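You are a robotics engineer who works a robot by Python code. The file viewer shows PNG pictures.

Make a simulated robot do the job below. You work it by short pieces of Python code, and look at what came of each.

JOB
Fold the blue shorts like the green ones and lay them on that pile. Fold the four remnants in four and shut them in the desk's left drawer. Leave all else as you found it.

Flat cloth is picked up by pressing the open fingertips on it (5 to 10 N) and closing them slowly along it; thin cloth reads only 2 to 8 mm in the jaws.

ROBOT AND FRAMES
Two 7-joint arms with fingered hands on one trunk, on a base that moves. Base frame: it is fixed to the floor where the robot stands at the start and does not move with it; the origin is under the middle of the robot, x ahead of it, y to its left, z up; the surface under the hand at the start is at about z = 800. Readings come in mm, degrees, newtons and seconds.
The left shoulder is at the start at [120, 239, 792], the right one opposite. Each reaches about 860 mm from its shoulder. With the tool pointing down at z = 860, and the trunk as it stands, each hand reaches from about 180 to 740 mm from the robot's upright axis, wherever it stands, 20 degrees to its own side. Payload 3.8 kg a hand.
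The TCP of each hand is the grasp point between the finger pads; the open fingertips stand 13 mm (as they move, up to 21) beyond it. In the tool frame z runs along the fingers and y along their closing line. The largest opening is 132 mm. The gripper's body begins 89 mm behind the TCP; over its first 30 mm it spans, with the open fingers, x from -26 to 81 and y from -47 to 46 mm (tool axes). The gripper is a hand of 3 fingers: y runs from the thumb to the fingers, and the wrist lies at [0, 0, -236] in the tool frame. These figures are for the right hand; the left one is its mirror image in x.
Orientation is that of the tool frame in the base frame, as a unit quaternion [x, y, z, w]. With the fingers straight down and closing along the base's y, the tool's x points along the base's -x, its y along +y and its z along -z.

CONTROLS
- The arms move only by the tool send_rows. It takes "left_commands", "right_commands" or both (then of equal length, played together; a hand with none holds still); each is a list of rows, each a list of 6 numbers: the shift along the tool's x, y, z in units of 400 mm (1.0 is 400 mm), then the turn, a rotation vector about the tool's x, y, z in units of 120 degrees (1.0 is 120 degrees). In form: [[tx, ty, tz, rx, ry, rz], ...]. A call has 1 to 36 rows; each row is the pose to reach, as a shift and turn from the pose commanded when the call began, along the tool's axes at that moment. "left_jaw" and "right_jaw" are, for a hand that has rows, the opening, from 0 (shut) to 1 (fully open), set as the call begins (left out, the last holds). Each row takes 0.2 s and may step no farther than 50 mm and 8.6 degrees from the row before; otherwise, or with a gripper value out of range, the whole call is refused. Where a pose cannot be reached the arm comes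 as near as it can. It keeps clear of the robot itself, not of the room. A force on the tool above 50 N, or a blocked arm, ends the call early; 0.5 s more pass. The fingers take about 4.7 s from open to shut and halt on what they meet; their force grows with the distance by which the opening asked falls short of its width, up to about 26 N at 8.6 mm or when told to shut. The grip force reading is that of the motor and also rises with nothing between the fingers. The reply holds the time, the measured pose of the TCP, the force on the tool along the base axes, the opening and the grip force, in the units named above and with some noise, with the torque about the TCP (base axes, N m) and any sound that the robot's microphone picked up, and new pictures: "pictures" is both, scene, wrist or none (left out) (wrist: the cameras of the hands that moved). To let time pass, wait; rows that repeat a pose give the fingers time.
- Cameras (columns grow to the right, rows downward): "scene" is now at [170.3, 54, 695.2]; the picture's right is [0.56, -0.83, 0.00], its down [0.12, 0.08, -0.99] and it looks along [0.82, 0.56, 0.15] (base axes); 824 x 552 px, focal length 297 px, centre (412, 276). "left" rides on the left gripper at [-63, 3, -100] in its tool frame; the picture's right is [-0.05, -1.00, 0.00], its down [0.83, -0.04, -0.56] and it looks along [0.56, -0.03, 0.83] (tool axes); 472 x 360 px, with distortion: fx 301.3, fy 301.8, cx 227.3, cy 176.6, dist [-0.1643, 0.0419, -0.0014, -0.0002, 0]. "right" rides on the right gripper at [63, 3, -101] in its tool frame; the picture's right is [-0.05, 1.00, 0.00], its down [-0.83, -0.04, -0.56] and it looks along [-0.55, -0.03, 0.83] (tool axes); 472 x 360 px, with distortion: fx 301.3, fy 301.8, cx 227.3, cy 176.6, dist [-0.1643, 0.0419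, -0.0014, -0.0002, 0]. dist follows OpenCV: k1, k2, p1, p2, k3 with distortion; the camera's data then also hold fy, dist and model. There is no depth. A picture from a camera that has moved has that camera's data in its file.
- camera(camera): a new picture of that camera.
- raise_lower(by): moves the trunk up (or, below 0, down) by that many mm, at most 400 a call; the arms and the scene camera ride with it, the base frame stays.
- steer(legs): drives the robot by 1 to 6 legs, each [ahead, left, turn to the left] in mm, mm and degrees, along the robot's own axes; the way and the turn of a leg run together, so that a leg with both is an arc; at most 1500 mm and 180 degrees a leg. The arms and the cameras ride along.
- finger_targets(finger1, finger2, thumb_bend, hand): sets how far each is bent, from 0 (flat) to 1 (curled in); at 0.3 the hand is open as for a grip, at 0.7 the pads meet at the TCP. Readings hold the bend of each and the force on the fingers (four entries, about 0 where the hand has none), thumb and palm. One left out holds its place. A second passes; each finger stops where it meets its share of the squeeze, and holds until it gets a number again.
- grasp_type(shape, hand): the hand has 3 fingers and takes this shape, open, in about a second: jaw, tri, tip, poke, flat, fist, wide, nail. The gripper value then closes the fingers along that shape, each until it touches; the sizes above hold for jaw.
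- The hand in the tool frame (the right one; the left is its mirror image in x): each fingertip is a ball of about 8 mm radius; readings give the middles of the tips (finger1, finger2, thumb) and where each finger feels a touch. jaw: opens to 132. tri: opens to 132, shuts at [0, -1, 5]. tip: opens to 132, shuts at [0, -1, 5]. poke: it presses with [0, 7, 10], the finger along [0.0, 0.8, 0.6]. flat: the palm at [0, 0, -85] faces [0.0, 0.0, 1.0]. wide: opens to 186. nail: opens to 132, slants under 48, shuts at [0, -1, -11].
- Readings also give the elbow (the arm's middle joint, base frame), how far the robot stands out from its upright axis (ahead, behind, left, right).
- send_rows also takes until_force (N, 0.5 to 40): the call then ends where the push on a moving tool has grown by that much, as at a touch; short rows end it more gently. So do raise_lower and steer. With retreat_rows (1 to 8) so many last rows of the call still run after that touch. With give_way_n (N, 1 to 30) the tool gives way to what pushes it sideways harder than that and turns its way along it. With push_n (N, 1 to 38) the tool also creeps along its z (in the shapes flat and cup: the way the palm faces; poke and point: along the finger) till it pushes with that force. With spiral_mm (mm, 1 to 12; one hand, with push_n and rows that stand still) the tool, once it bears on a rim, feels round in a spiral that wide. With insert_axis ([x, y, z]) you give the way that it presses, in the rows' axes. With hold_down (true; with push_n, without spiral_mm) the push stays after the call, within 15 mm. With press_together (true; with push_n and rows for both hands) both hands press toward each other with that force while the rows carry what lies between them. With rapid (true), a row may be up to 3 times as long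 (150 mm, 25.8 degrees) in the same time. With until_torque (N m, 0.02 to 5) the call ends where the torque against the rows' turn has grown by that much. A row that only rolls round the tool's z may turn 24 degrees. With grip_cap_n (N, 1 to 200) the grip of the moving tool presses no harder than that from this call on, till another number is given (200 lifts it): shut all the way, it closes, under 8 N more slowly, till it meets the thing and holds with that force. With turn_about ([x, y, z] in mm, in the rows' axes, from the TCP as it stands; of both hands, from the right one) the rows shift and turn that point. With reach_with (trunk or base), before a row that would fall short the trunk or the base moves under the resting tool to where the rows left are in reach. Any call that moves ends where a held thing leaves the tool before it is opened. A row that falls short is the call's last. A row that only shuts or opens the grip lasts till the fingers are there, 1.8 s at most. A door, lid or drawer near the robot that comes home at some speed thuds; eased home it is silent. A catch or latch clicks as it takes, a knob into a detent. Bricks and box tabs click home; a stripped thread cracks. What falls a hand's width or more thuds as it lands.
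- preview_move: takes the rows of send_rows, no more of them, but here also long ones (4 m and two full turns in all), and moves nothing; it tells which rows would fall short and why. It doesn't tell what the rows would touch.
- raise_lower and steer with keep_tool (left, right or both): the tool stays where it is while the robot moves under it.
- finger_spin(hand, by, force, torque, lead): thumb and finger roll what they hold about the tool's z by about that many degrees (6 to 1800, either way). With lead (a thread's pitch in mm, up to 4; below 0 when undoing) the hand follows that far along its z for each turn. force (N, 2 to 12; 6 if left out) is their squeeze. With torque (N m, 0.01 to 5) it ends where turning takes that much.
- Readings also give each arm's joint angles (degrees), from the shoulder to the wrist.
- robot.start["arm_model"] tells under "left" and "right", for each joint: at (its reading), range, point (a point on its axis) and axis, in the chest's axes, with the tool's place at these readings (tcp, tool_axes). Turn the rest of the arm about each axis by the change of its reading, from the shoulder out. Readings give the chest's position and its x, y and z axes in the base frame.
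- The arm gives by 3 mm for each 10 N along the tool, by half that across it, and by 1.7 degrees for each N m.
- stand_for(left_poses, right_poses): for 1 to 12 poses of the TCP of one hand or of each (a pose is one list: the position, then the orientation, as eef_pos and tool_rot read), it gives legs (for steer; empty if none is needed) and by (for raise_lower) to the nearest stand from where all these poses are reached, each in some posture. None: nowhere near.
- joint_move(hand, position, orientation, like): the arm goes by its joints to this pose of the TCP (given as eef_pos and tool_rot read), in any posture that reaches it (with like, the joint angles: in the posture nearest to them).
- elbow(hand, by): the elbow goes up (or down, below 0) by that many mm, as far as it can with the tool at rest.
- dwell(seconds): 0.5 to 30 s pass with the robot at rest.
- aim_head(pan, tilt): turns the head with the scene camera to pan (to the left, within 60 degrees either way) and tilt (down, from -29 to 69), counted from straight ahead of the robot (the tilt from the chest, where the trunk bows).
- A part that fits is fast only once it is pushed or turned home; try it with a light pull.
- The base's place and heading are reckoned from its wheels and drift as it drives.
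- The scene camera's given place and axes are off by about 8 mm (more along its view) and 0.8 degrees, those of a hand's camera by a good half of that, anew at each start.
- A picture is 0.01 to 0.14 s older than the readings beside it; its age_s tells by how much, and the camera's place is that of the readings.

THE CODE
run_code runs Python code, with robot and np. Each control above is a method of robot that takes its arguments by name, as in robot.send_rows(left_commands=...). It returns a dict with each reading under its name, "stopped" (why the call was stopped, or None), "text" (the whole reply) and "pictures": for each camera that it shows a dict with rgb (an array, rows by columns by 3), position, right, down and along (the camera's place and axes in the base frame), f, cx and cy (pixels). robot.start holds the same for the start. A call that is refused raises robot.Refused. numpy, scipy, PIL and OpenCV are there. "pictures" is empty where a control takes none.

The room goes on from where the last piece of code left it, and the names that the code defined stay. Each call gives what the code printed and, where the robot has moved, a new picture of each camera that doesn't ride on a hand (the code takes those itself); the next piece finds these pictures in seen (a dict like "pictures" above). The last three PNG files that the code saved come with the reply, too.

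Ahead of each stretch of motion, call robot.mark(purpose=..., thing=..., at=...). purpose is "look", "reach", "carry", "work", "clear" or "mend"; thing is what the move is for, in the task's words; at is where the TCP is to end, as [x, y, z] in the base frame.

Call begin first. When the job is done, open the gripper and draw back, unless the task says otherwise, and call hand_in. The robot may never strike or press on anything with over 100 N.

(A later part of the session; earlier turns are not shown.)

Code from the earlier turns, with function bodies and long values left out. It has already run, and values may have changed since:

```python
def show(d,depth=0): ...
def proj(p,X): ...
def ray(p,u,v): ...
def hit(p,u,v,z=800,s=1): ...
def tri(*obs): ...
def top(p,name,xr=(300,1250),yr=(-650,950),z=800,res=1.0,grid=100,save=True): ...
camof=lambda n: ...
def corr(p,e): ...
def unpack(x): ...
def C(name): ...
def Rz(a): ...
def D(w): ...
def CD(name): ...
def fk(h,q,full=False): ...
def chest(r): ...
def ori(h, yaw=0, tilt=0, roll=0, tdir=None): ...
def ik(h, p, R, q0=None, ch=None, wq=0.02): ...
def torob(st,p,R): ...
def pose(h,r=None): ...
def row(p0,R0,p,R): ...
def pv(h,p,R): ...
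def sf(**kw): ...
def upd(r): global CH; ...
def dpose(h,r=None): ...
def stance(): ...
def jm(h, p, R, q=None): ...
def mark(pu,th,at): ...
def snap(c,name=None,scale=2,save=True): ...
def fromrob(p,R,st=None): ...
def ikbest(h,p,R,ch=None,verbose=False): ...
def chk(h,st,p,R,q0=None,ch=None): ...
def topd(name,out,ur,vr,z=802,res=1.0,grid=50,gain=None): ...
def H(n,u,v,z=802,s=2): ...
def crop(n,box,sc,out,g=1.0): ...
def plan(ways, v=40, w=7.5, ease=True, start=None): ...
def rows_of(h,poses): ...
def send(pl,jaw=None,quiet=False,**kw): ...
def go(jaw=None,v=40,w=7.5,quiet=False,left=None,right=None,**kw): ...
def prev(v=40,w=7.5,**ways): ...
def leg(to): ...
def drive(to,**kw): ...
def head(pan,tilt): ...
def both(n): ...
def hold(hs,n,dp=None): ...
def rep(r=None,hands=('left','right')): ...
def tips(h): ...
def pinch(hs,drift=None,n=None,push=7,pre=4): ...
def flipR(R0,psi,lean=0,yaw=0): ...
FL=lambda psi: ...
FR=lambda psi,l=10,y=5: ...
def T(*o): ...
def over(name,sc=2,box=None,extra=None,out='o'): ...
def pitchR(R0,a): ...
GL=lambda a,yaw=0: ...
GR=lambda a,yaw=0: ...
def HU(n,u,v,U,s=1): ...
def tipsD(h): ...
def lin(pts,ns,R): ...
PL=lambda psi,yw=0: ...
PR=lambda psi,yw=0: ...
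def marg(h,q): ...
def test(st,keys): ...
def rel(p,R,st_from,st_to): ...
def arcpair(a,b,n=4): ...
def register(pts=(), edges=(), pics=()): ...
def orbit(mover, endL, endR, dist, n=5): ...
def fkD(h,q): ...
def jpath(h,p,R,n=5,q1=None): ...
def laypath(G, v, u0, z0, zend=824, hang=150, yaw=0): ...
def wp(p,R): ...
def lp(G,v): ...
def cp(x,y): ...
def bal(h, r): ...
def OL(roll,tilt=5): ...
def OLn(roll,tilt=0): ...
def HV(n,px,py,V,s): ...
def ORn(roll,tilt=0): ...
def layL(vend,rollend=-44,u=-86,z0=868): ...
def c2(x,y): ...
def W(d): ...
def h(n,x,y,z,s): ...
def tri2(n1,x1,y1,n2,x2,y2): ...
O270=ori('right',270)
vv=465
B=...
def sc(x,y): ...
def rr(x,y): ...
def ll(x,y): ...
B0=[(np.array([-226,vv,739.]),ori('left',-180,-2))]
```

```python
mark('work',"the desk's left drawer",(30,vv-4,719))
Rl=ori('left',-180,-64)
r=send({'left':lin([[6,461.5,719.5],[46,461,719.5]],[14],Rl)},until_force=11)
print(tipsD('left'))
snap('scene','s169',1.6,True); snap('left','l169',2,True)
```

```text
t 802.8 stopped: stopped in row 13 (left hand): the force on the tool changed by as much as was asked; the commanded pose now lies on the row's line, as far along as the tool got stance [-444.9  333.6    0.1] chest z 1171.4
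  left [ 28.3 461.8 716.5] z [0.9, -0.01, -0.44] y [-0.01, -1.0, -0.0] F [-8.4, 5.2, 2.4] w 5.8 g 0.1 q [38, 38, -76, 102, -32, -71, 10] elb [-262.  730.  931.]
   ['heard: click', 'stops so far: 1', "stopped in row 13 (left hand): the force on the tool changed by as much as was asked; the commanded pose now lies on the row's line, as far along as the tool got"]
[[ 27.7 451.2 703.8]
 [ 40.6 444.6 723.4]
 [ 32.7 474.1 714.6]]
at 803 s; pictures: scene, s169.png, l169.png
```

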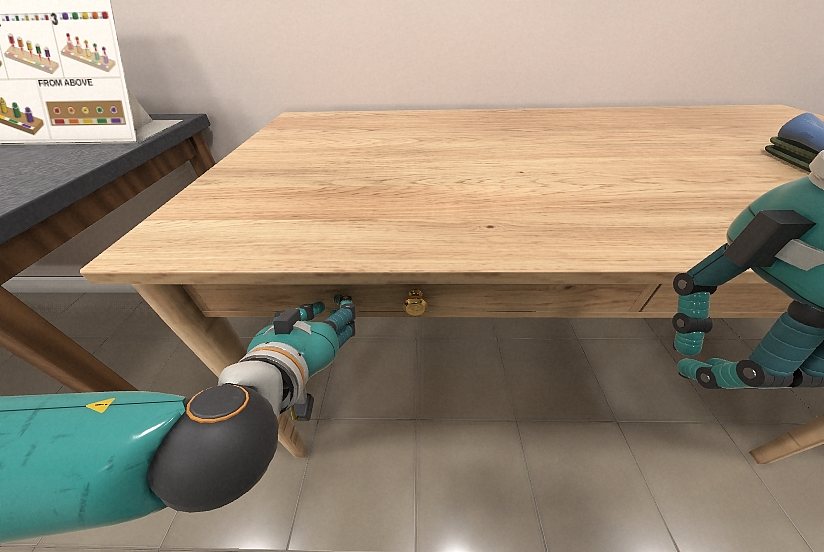

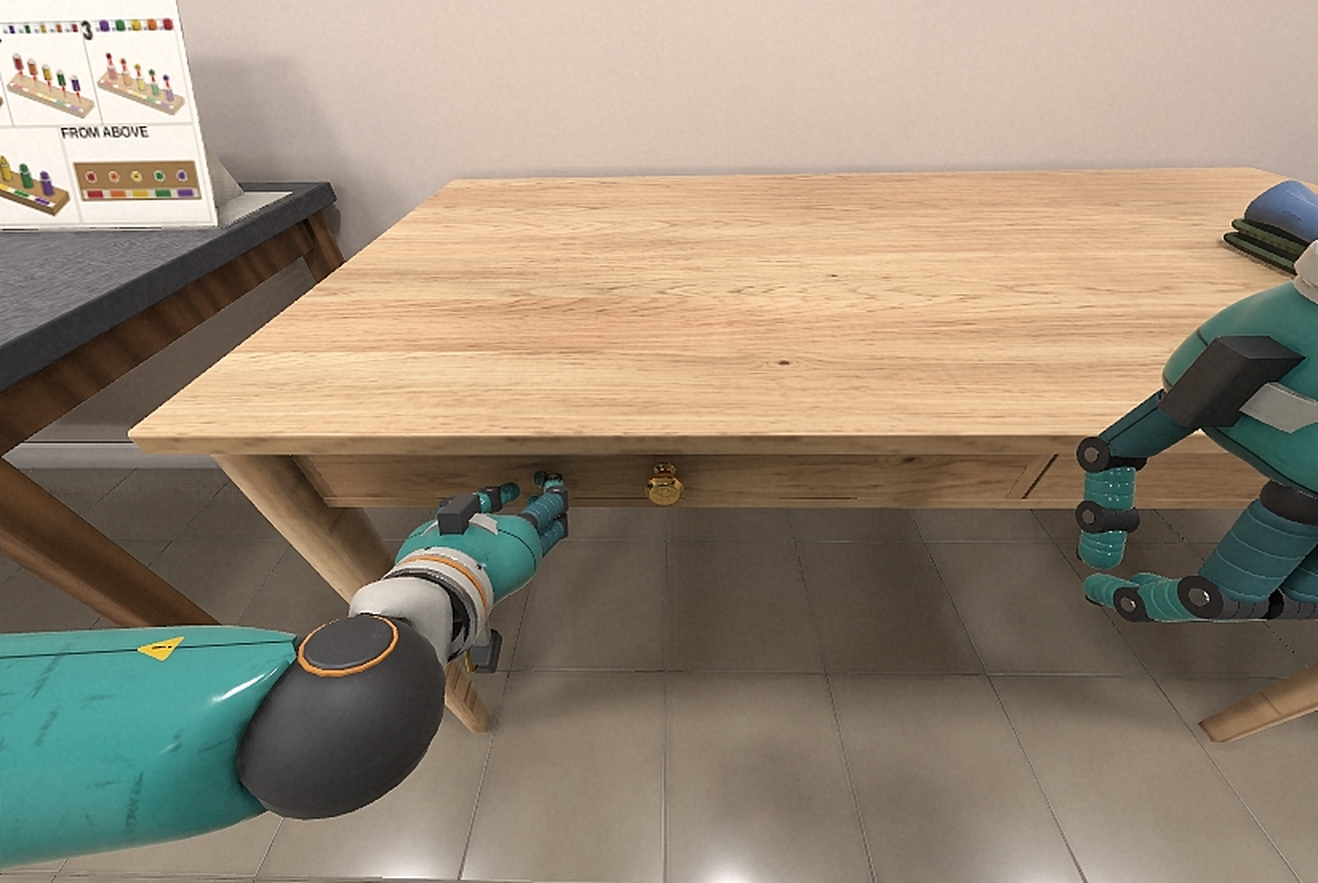

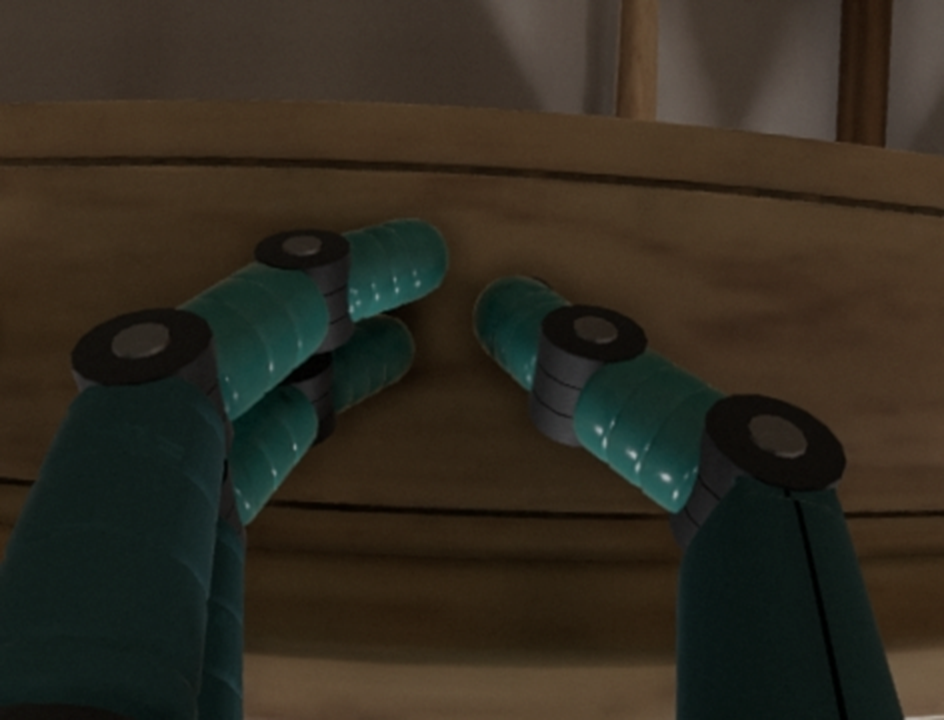

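```python
wl=[(np.array([-30,466,728.]),ori('left',-180,-56)),(np.array([-110,510,800.]),ori('left',-180,-25))]
wr=[(np.array([-116,90,822.]),O270),(np.array([-122,80,845.]),O270)]
o=prev(left=wl,right=wr,v=18,w=5)
if 'every row' in o['text'][:60]:
    mark('clear',"the desk's left drawer",(-110,510,800))
    r=go(left=wl[:1],right=wr[:1],v=18,w=5,quiet=True)
    r=go(left=wl[1:],right=wr[1:],jaw=dict(left=110,right=110),v=12,w=4)
    snap('scene','s170',1.6,True)
    head(-42,24)
    snap('scene','s171',1.6,True)
```

```text
12 rows: ['every row is in reach']
t 806.8 stopped: None stance [-445.2  333.5    0.1] chest z 1171.4
  left [-110.1  510.3  800.2] z [0.43, -0.01, -0.9] y [-0.0, -1.0, 0.0] F [-0.1, 0.4, 0.2] w 109.8 g 0.1 q [42, 56, -62, 140, 26, -92, -6] elb [-257.  807. 1010.]
  right [-122.1   80.   844.7] z [-0.0, -0.0, -1.0] y [-1.0, 0.01, 0.0] F [0.0, 1.0, -0.8] w 109.1 g 0.0 q [48, 73, -48, 132, -107, 88, 68] elb [-262. -183. 1100.]
   ['stops so far: 1']
at 808 s; pictures: scene, s170.png, s171.png
```

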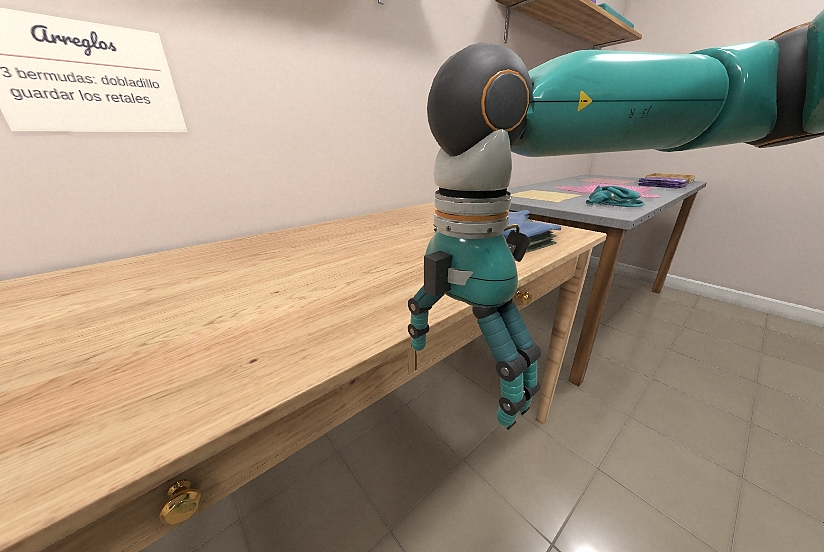

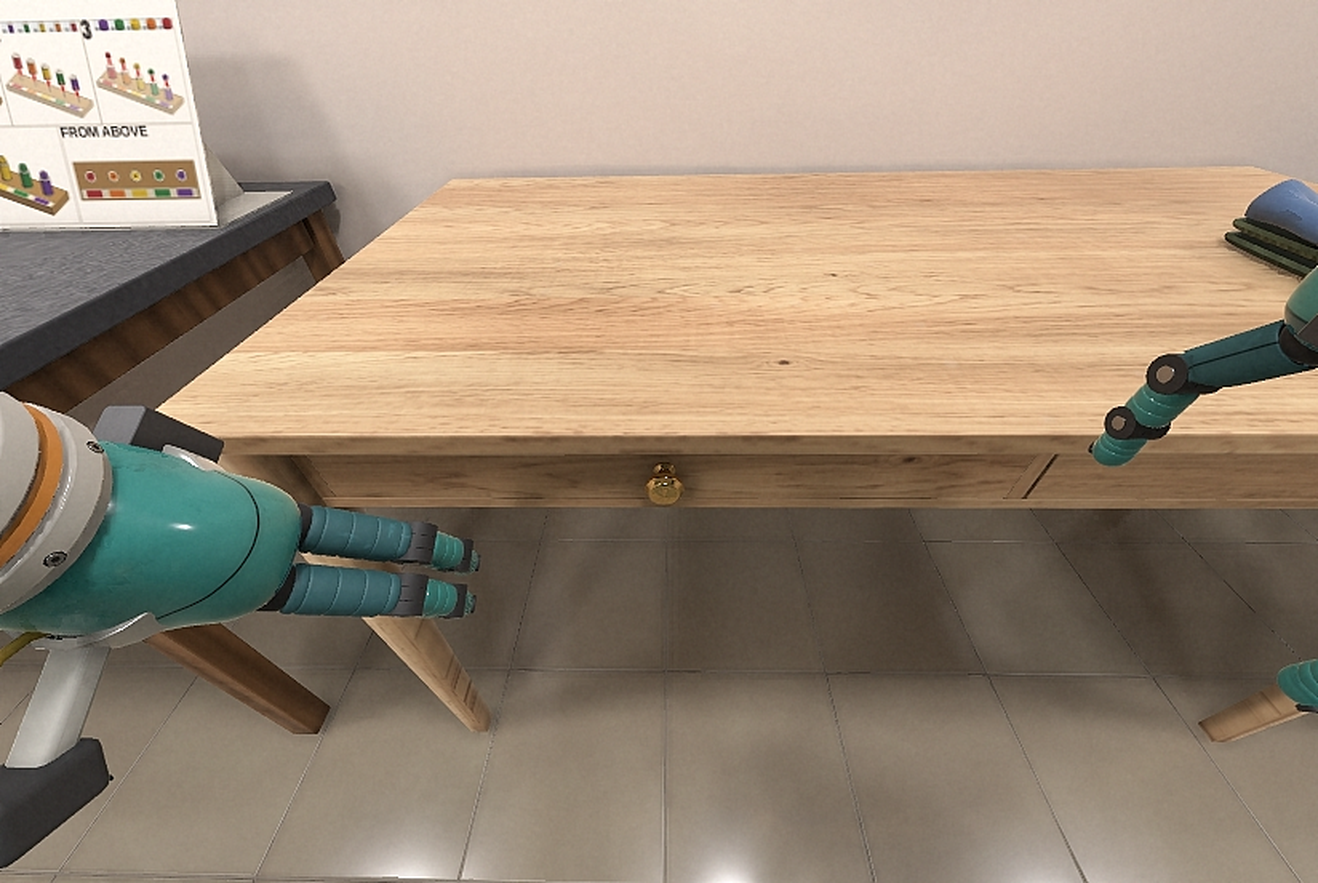

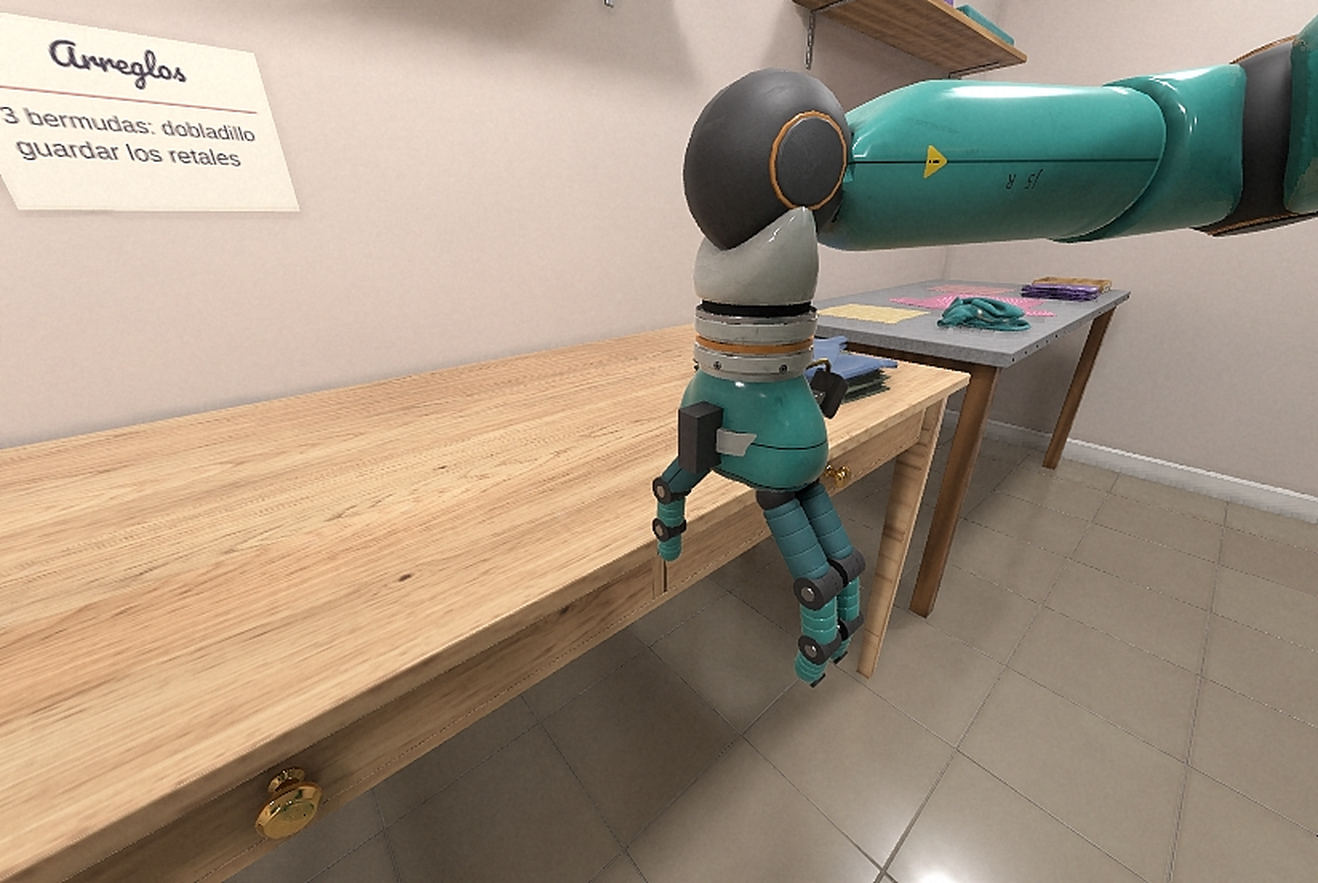

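```python
crop('s143',(525,120,735,215),5.5,'c1',1.15)
crop('s171',(480,190,620,260),7,'c2',1.15)
```

```text
at 808 s; pictures: c1.png, c2.png
```

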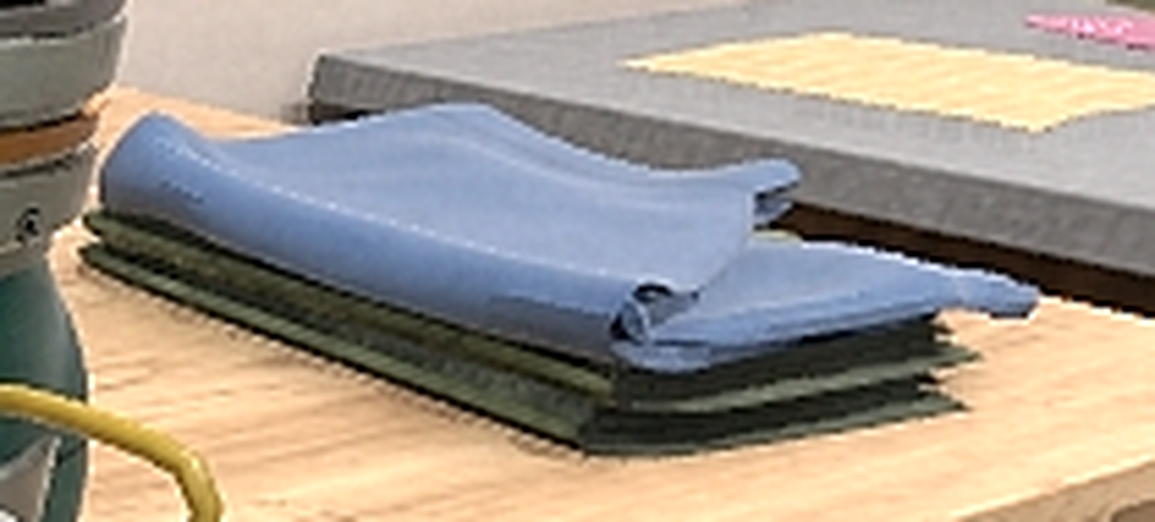

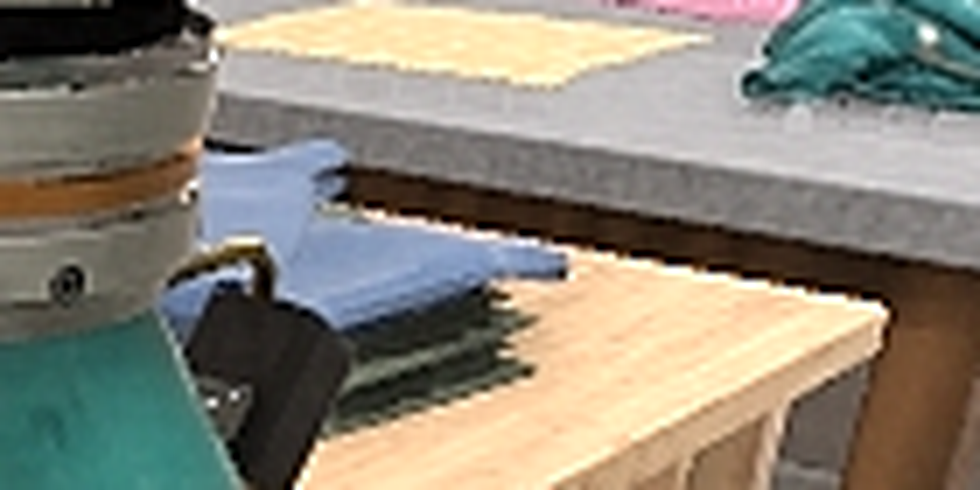

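Request:
hand_in()

```text
Handed in.
```

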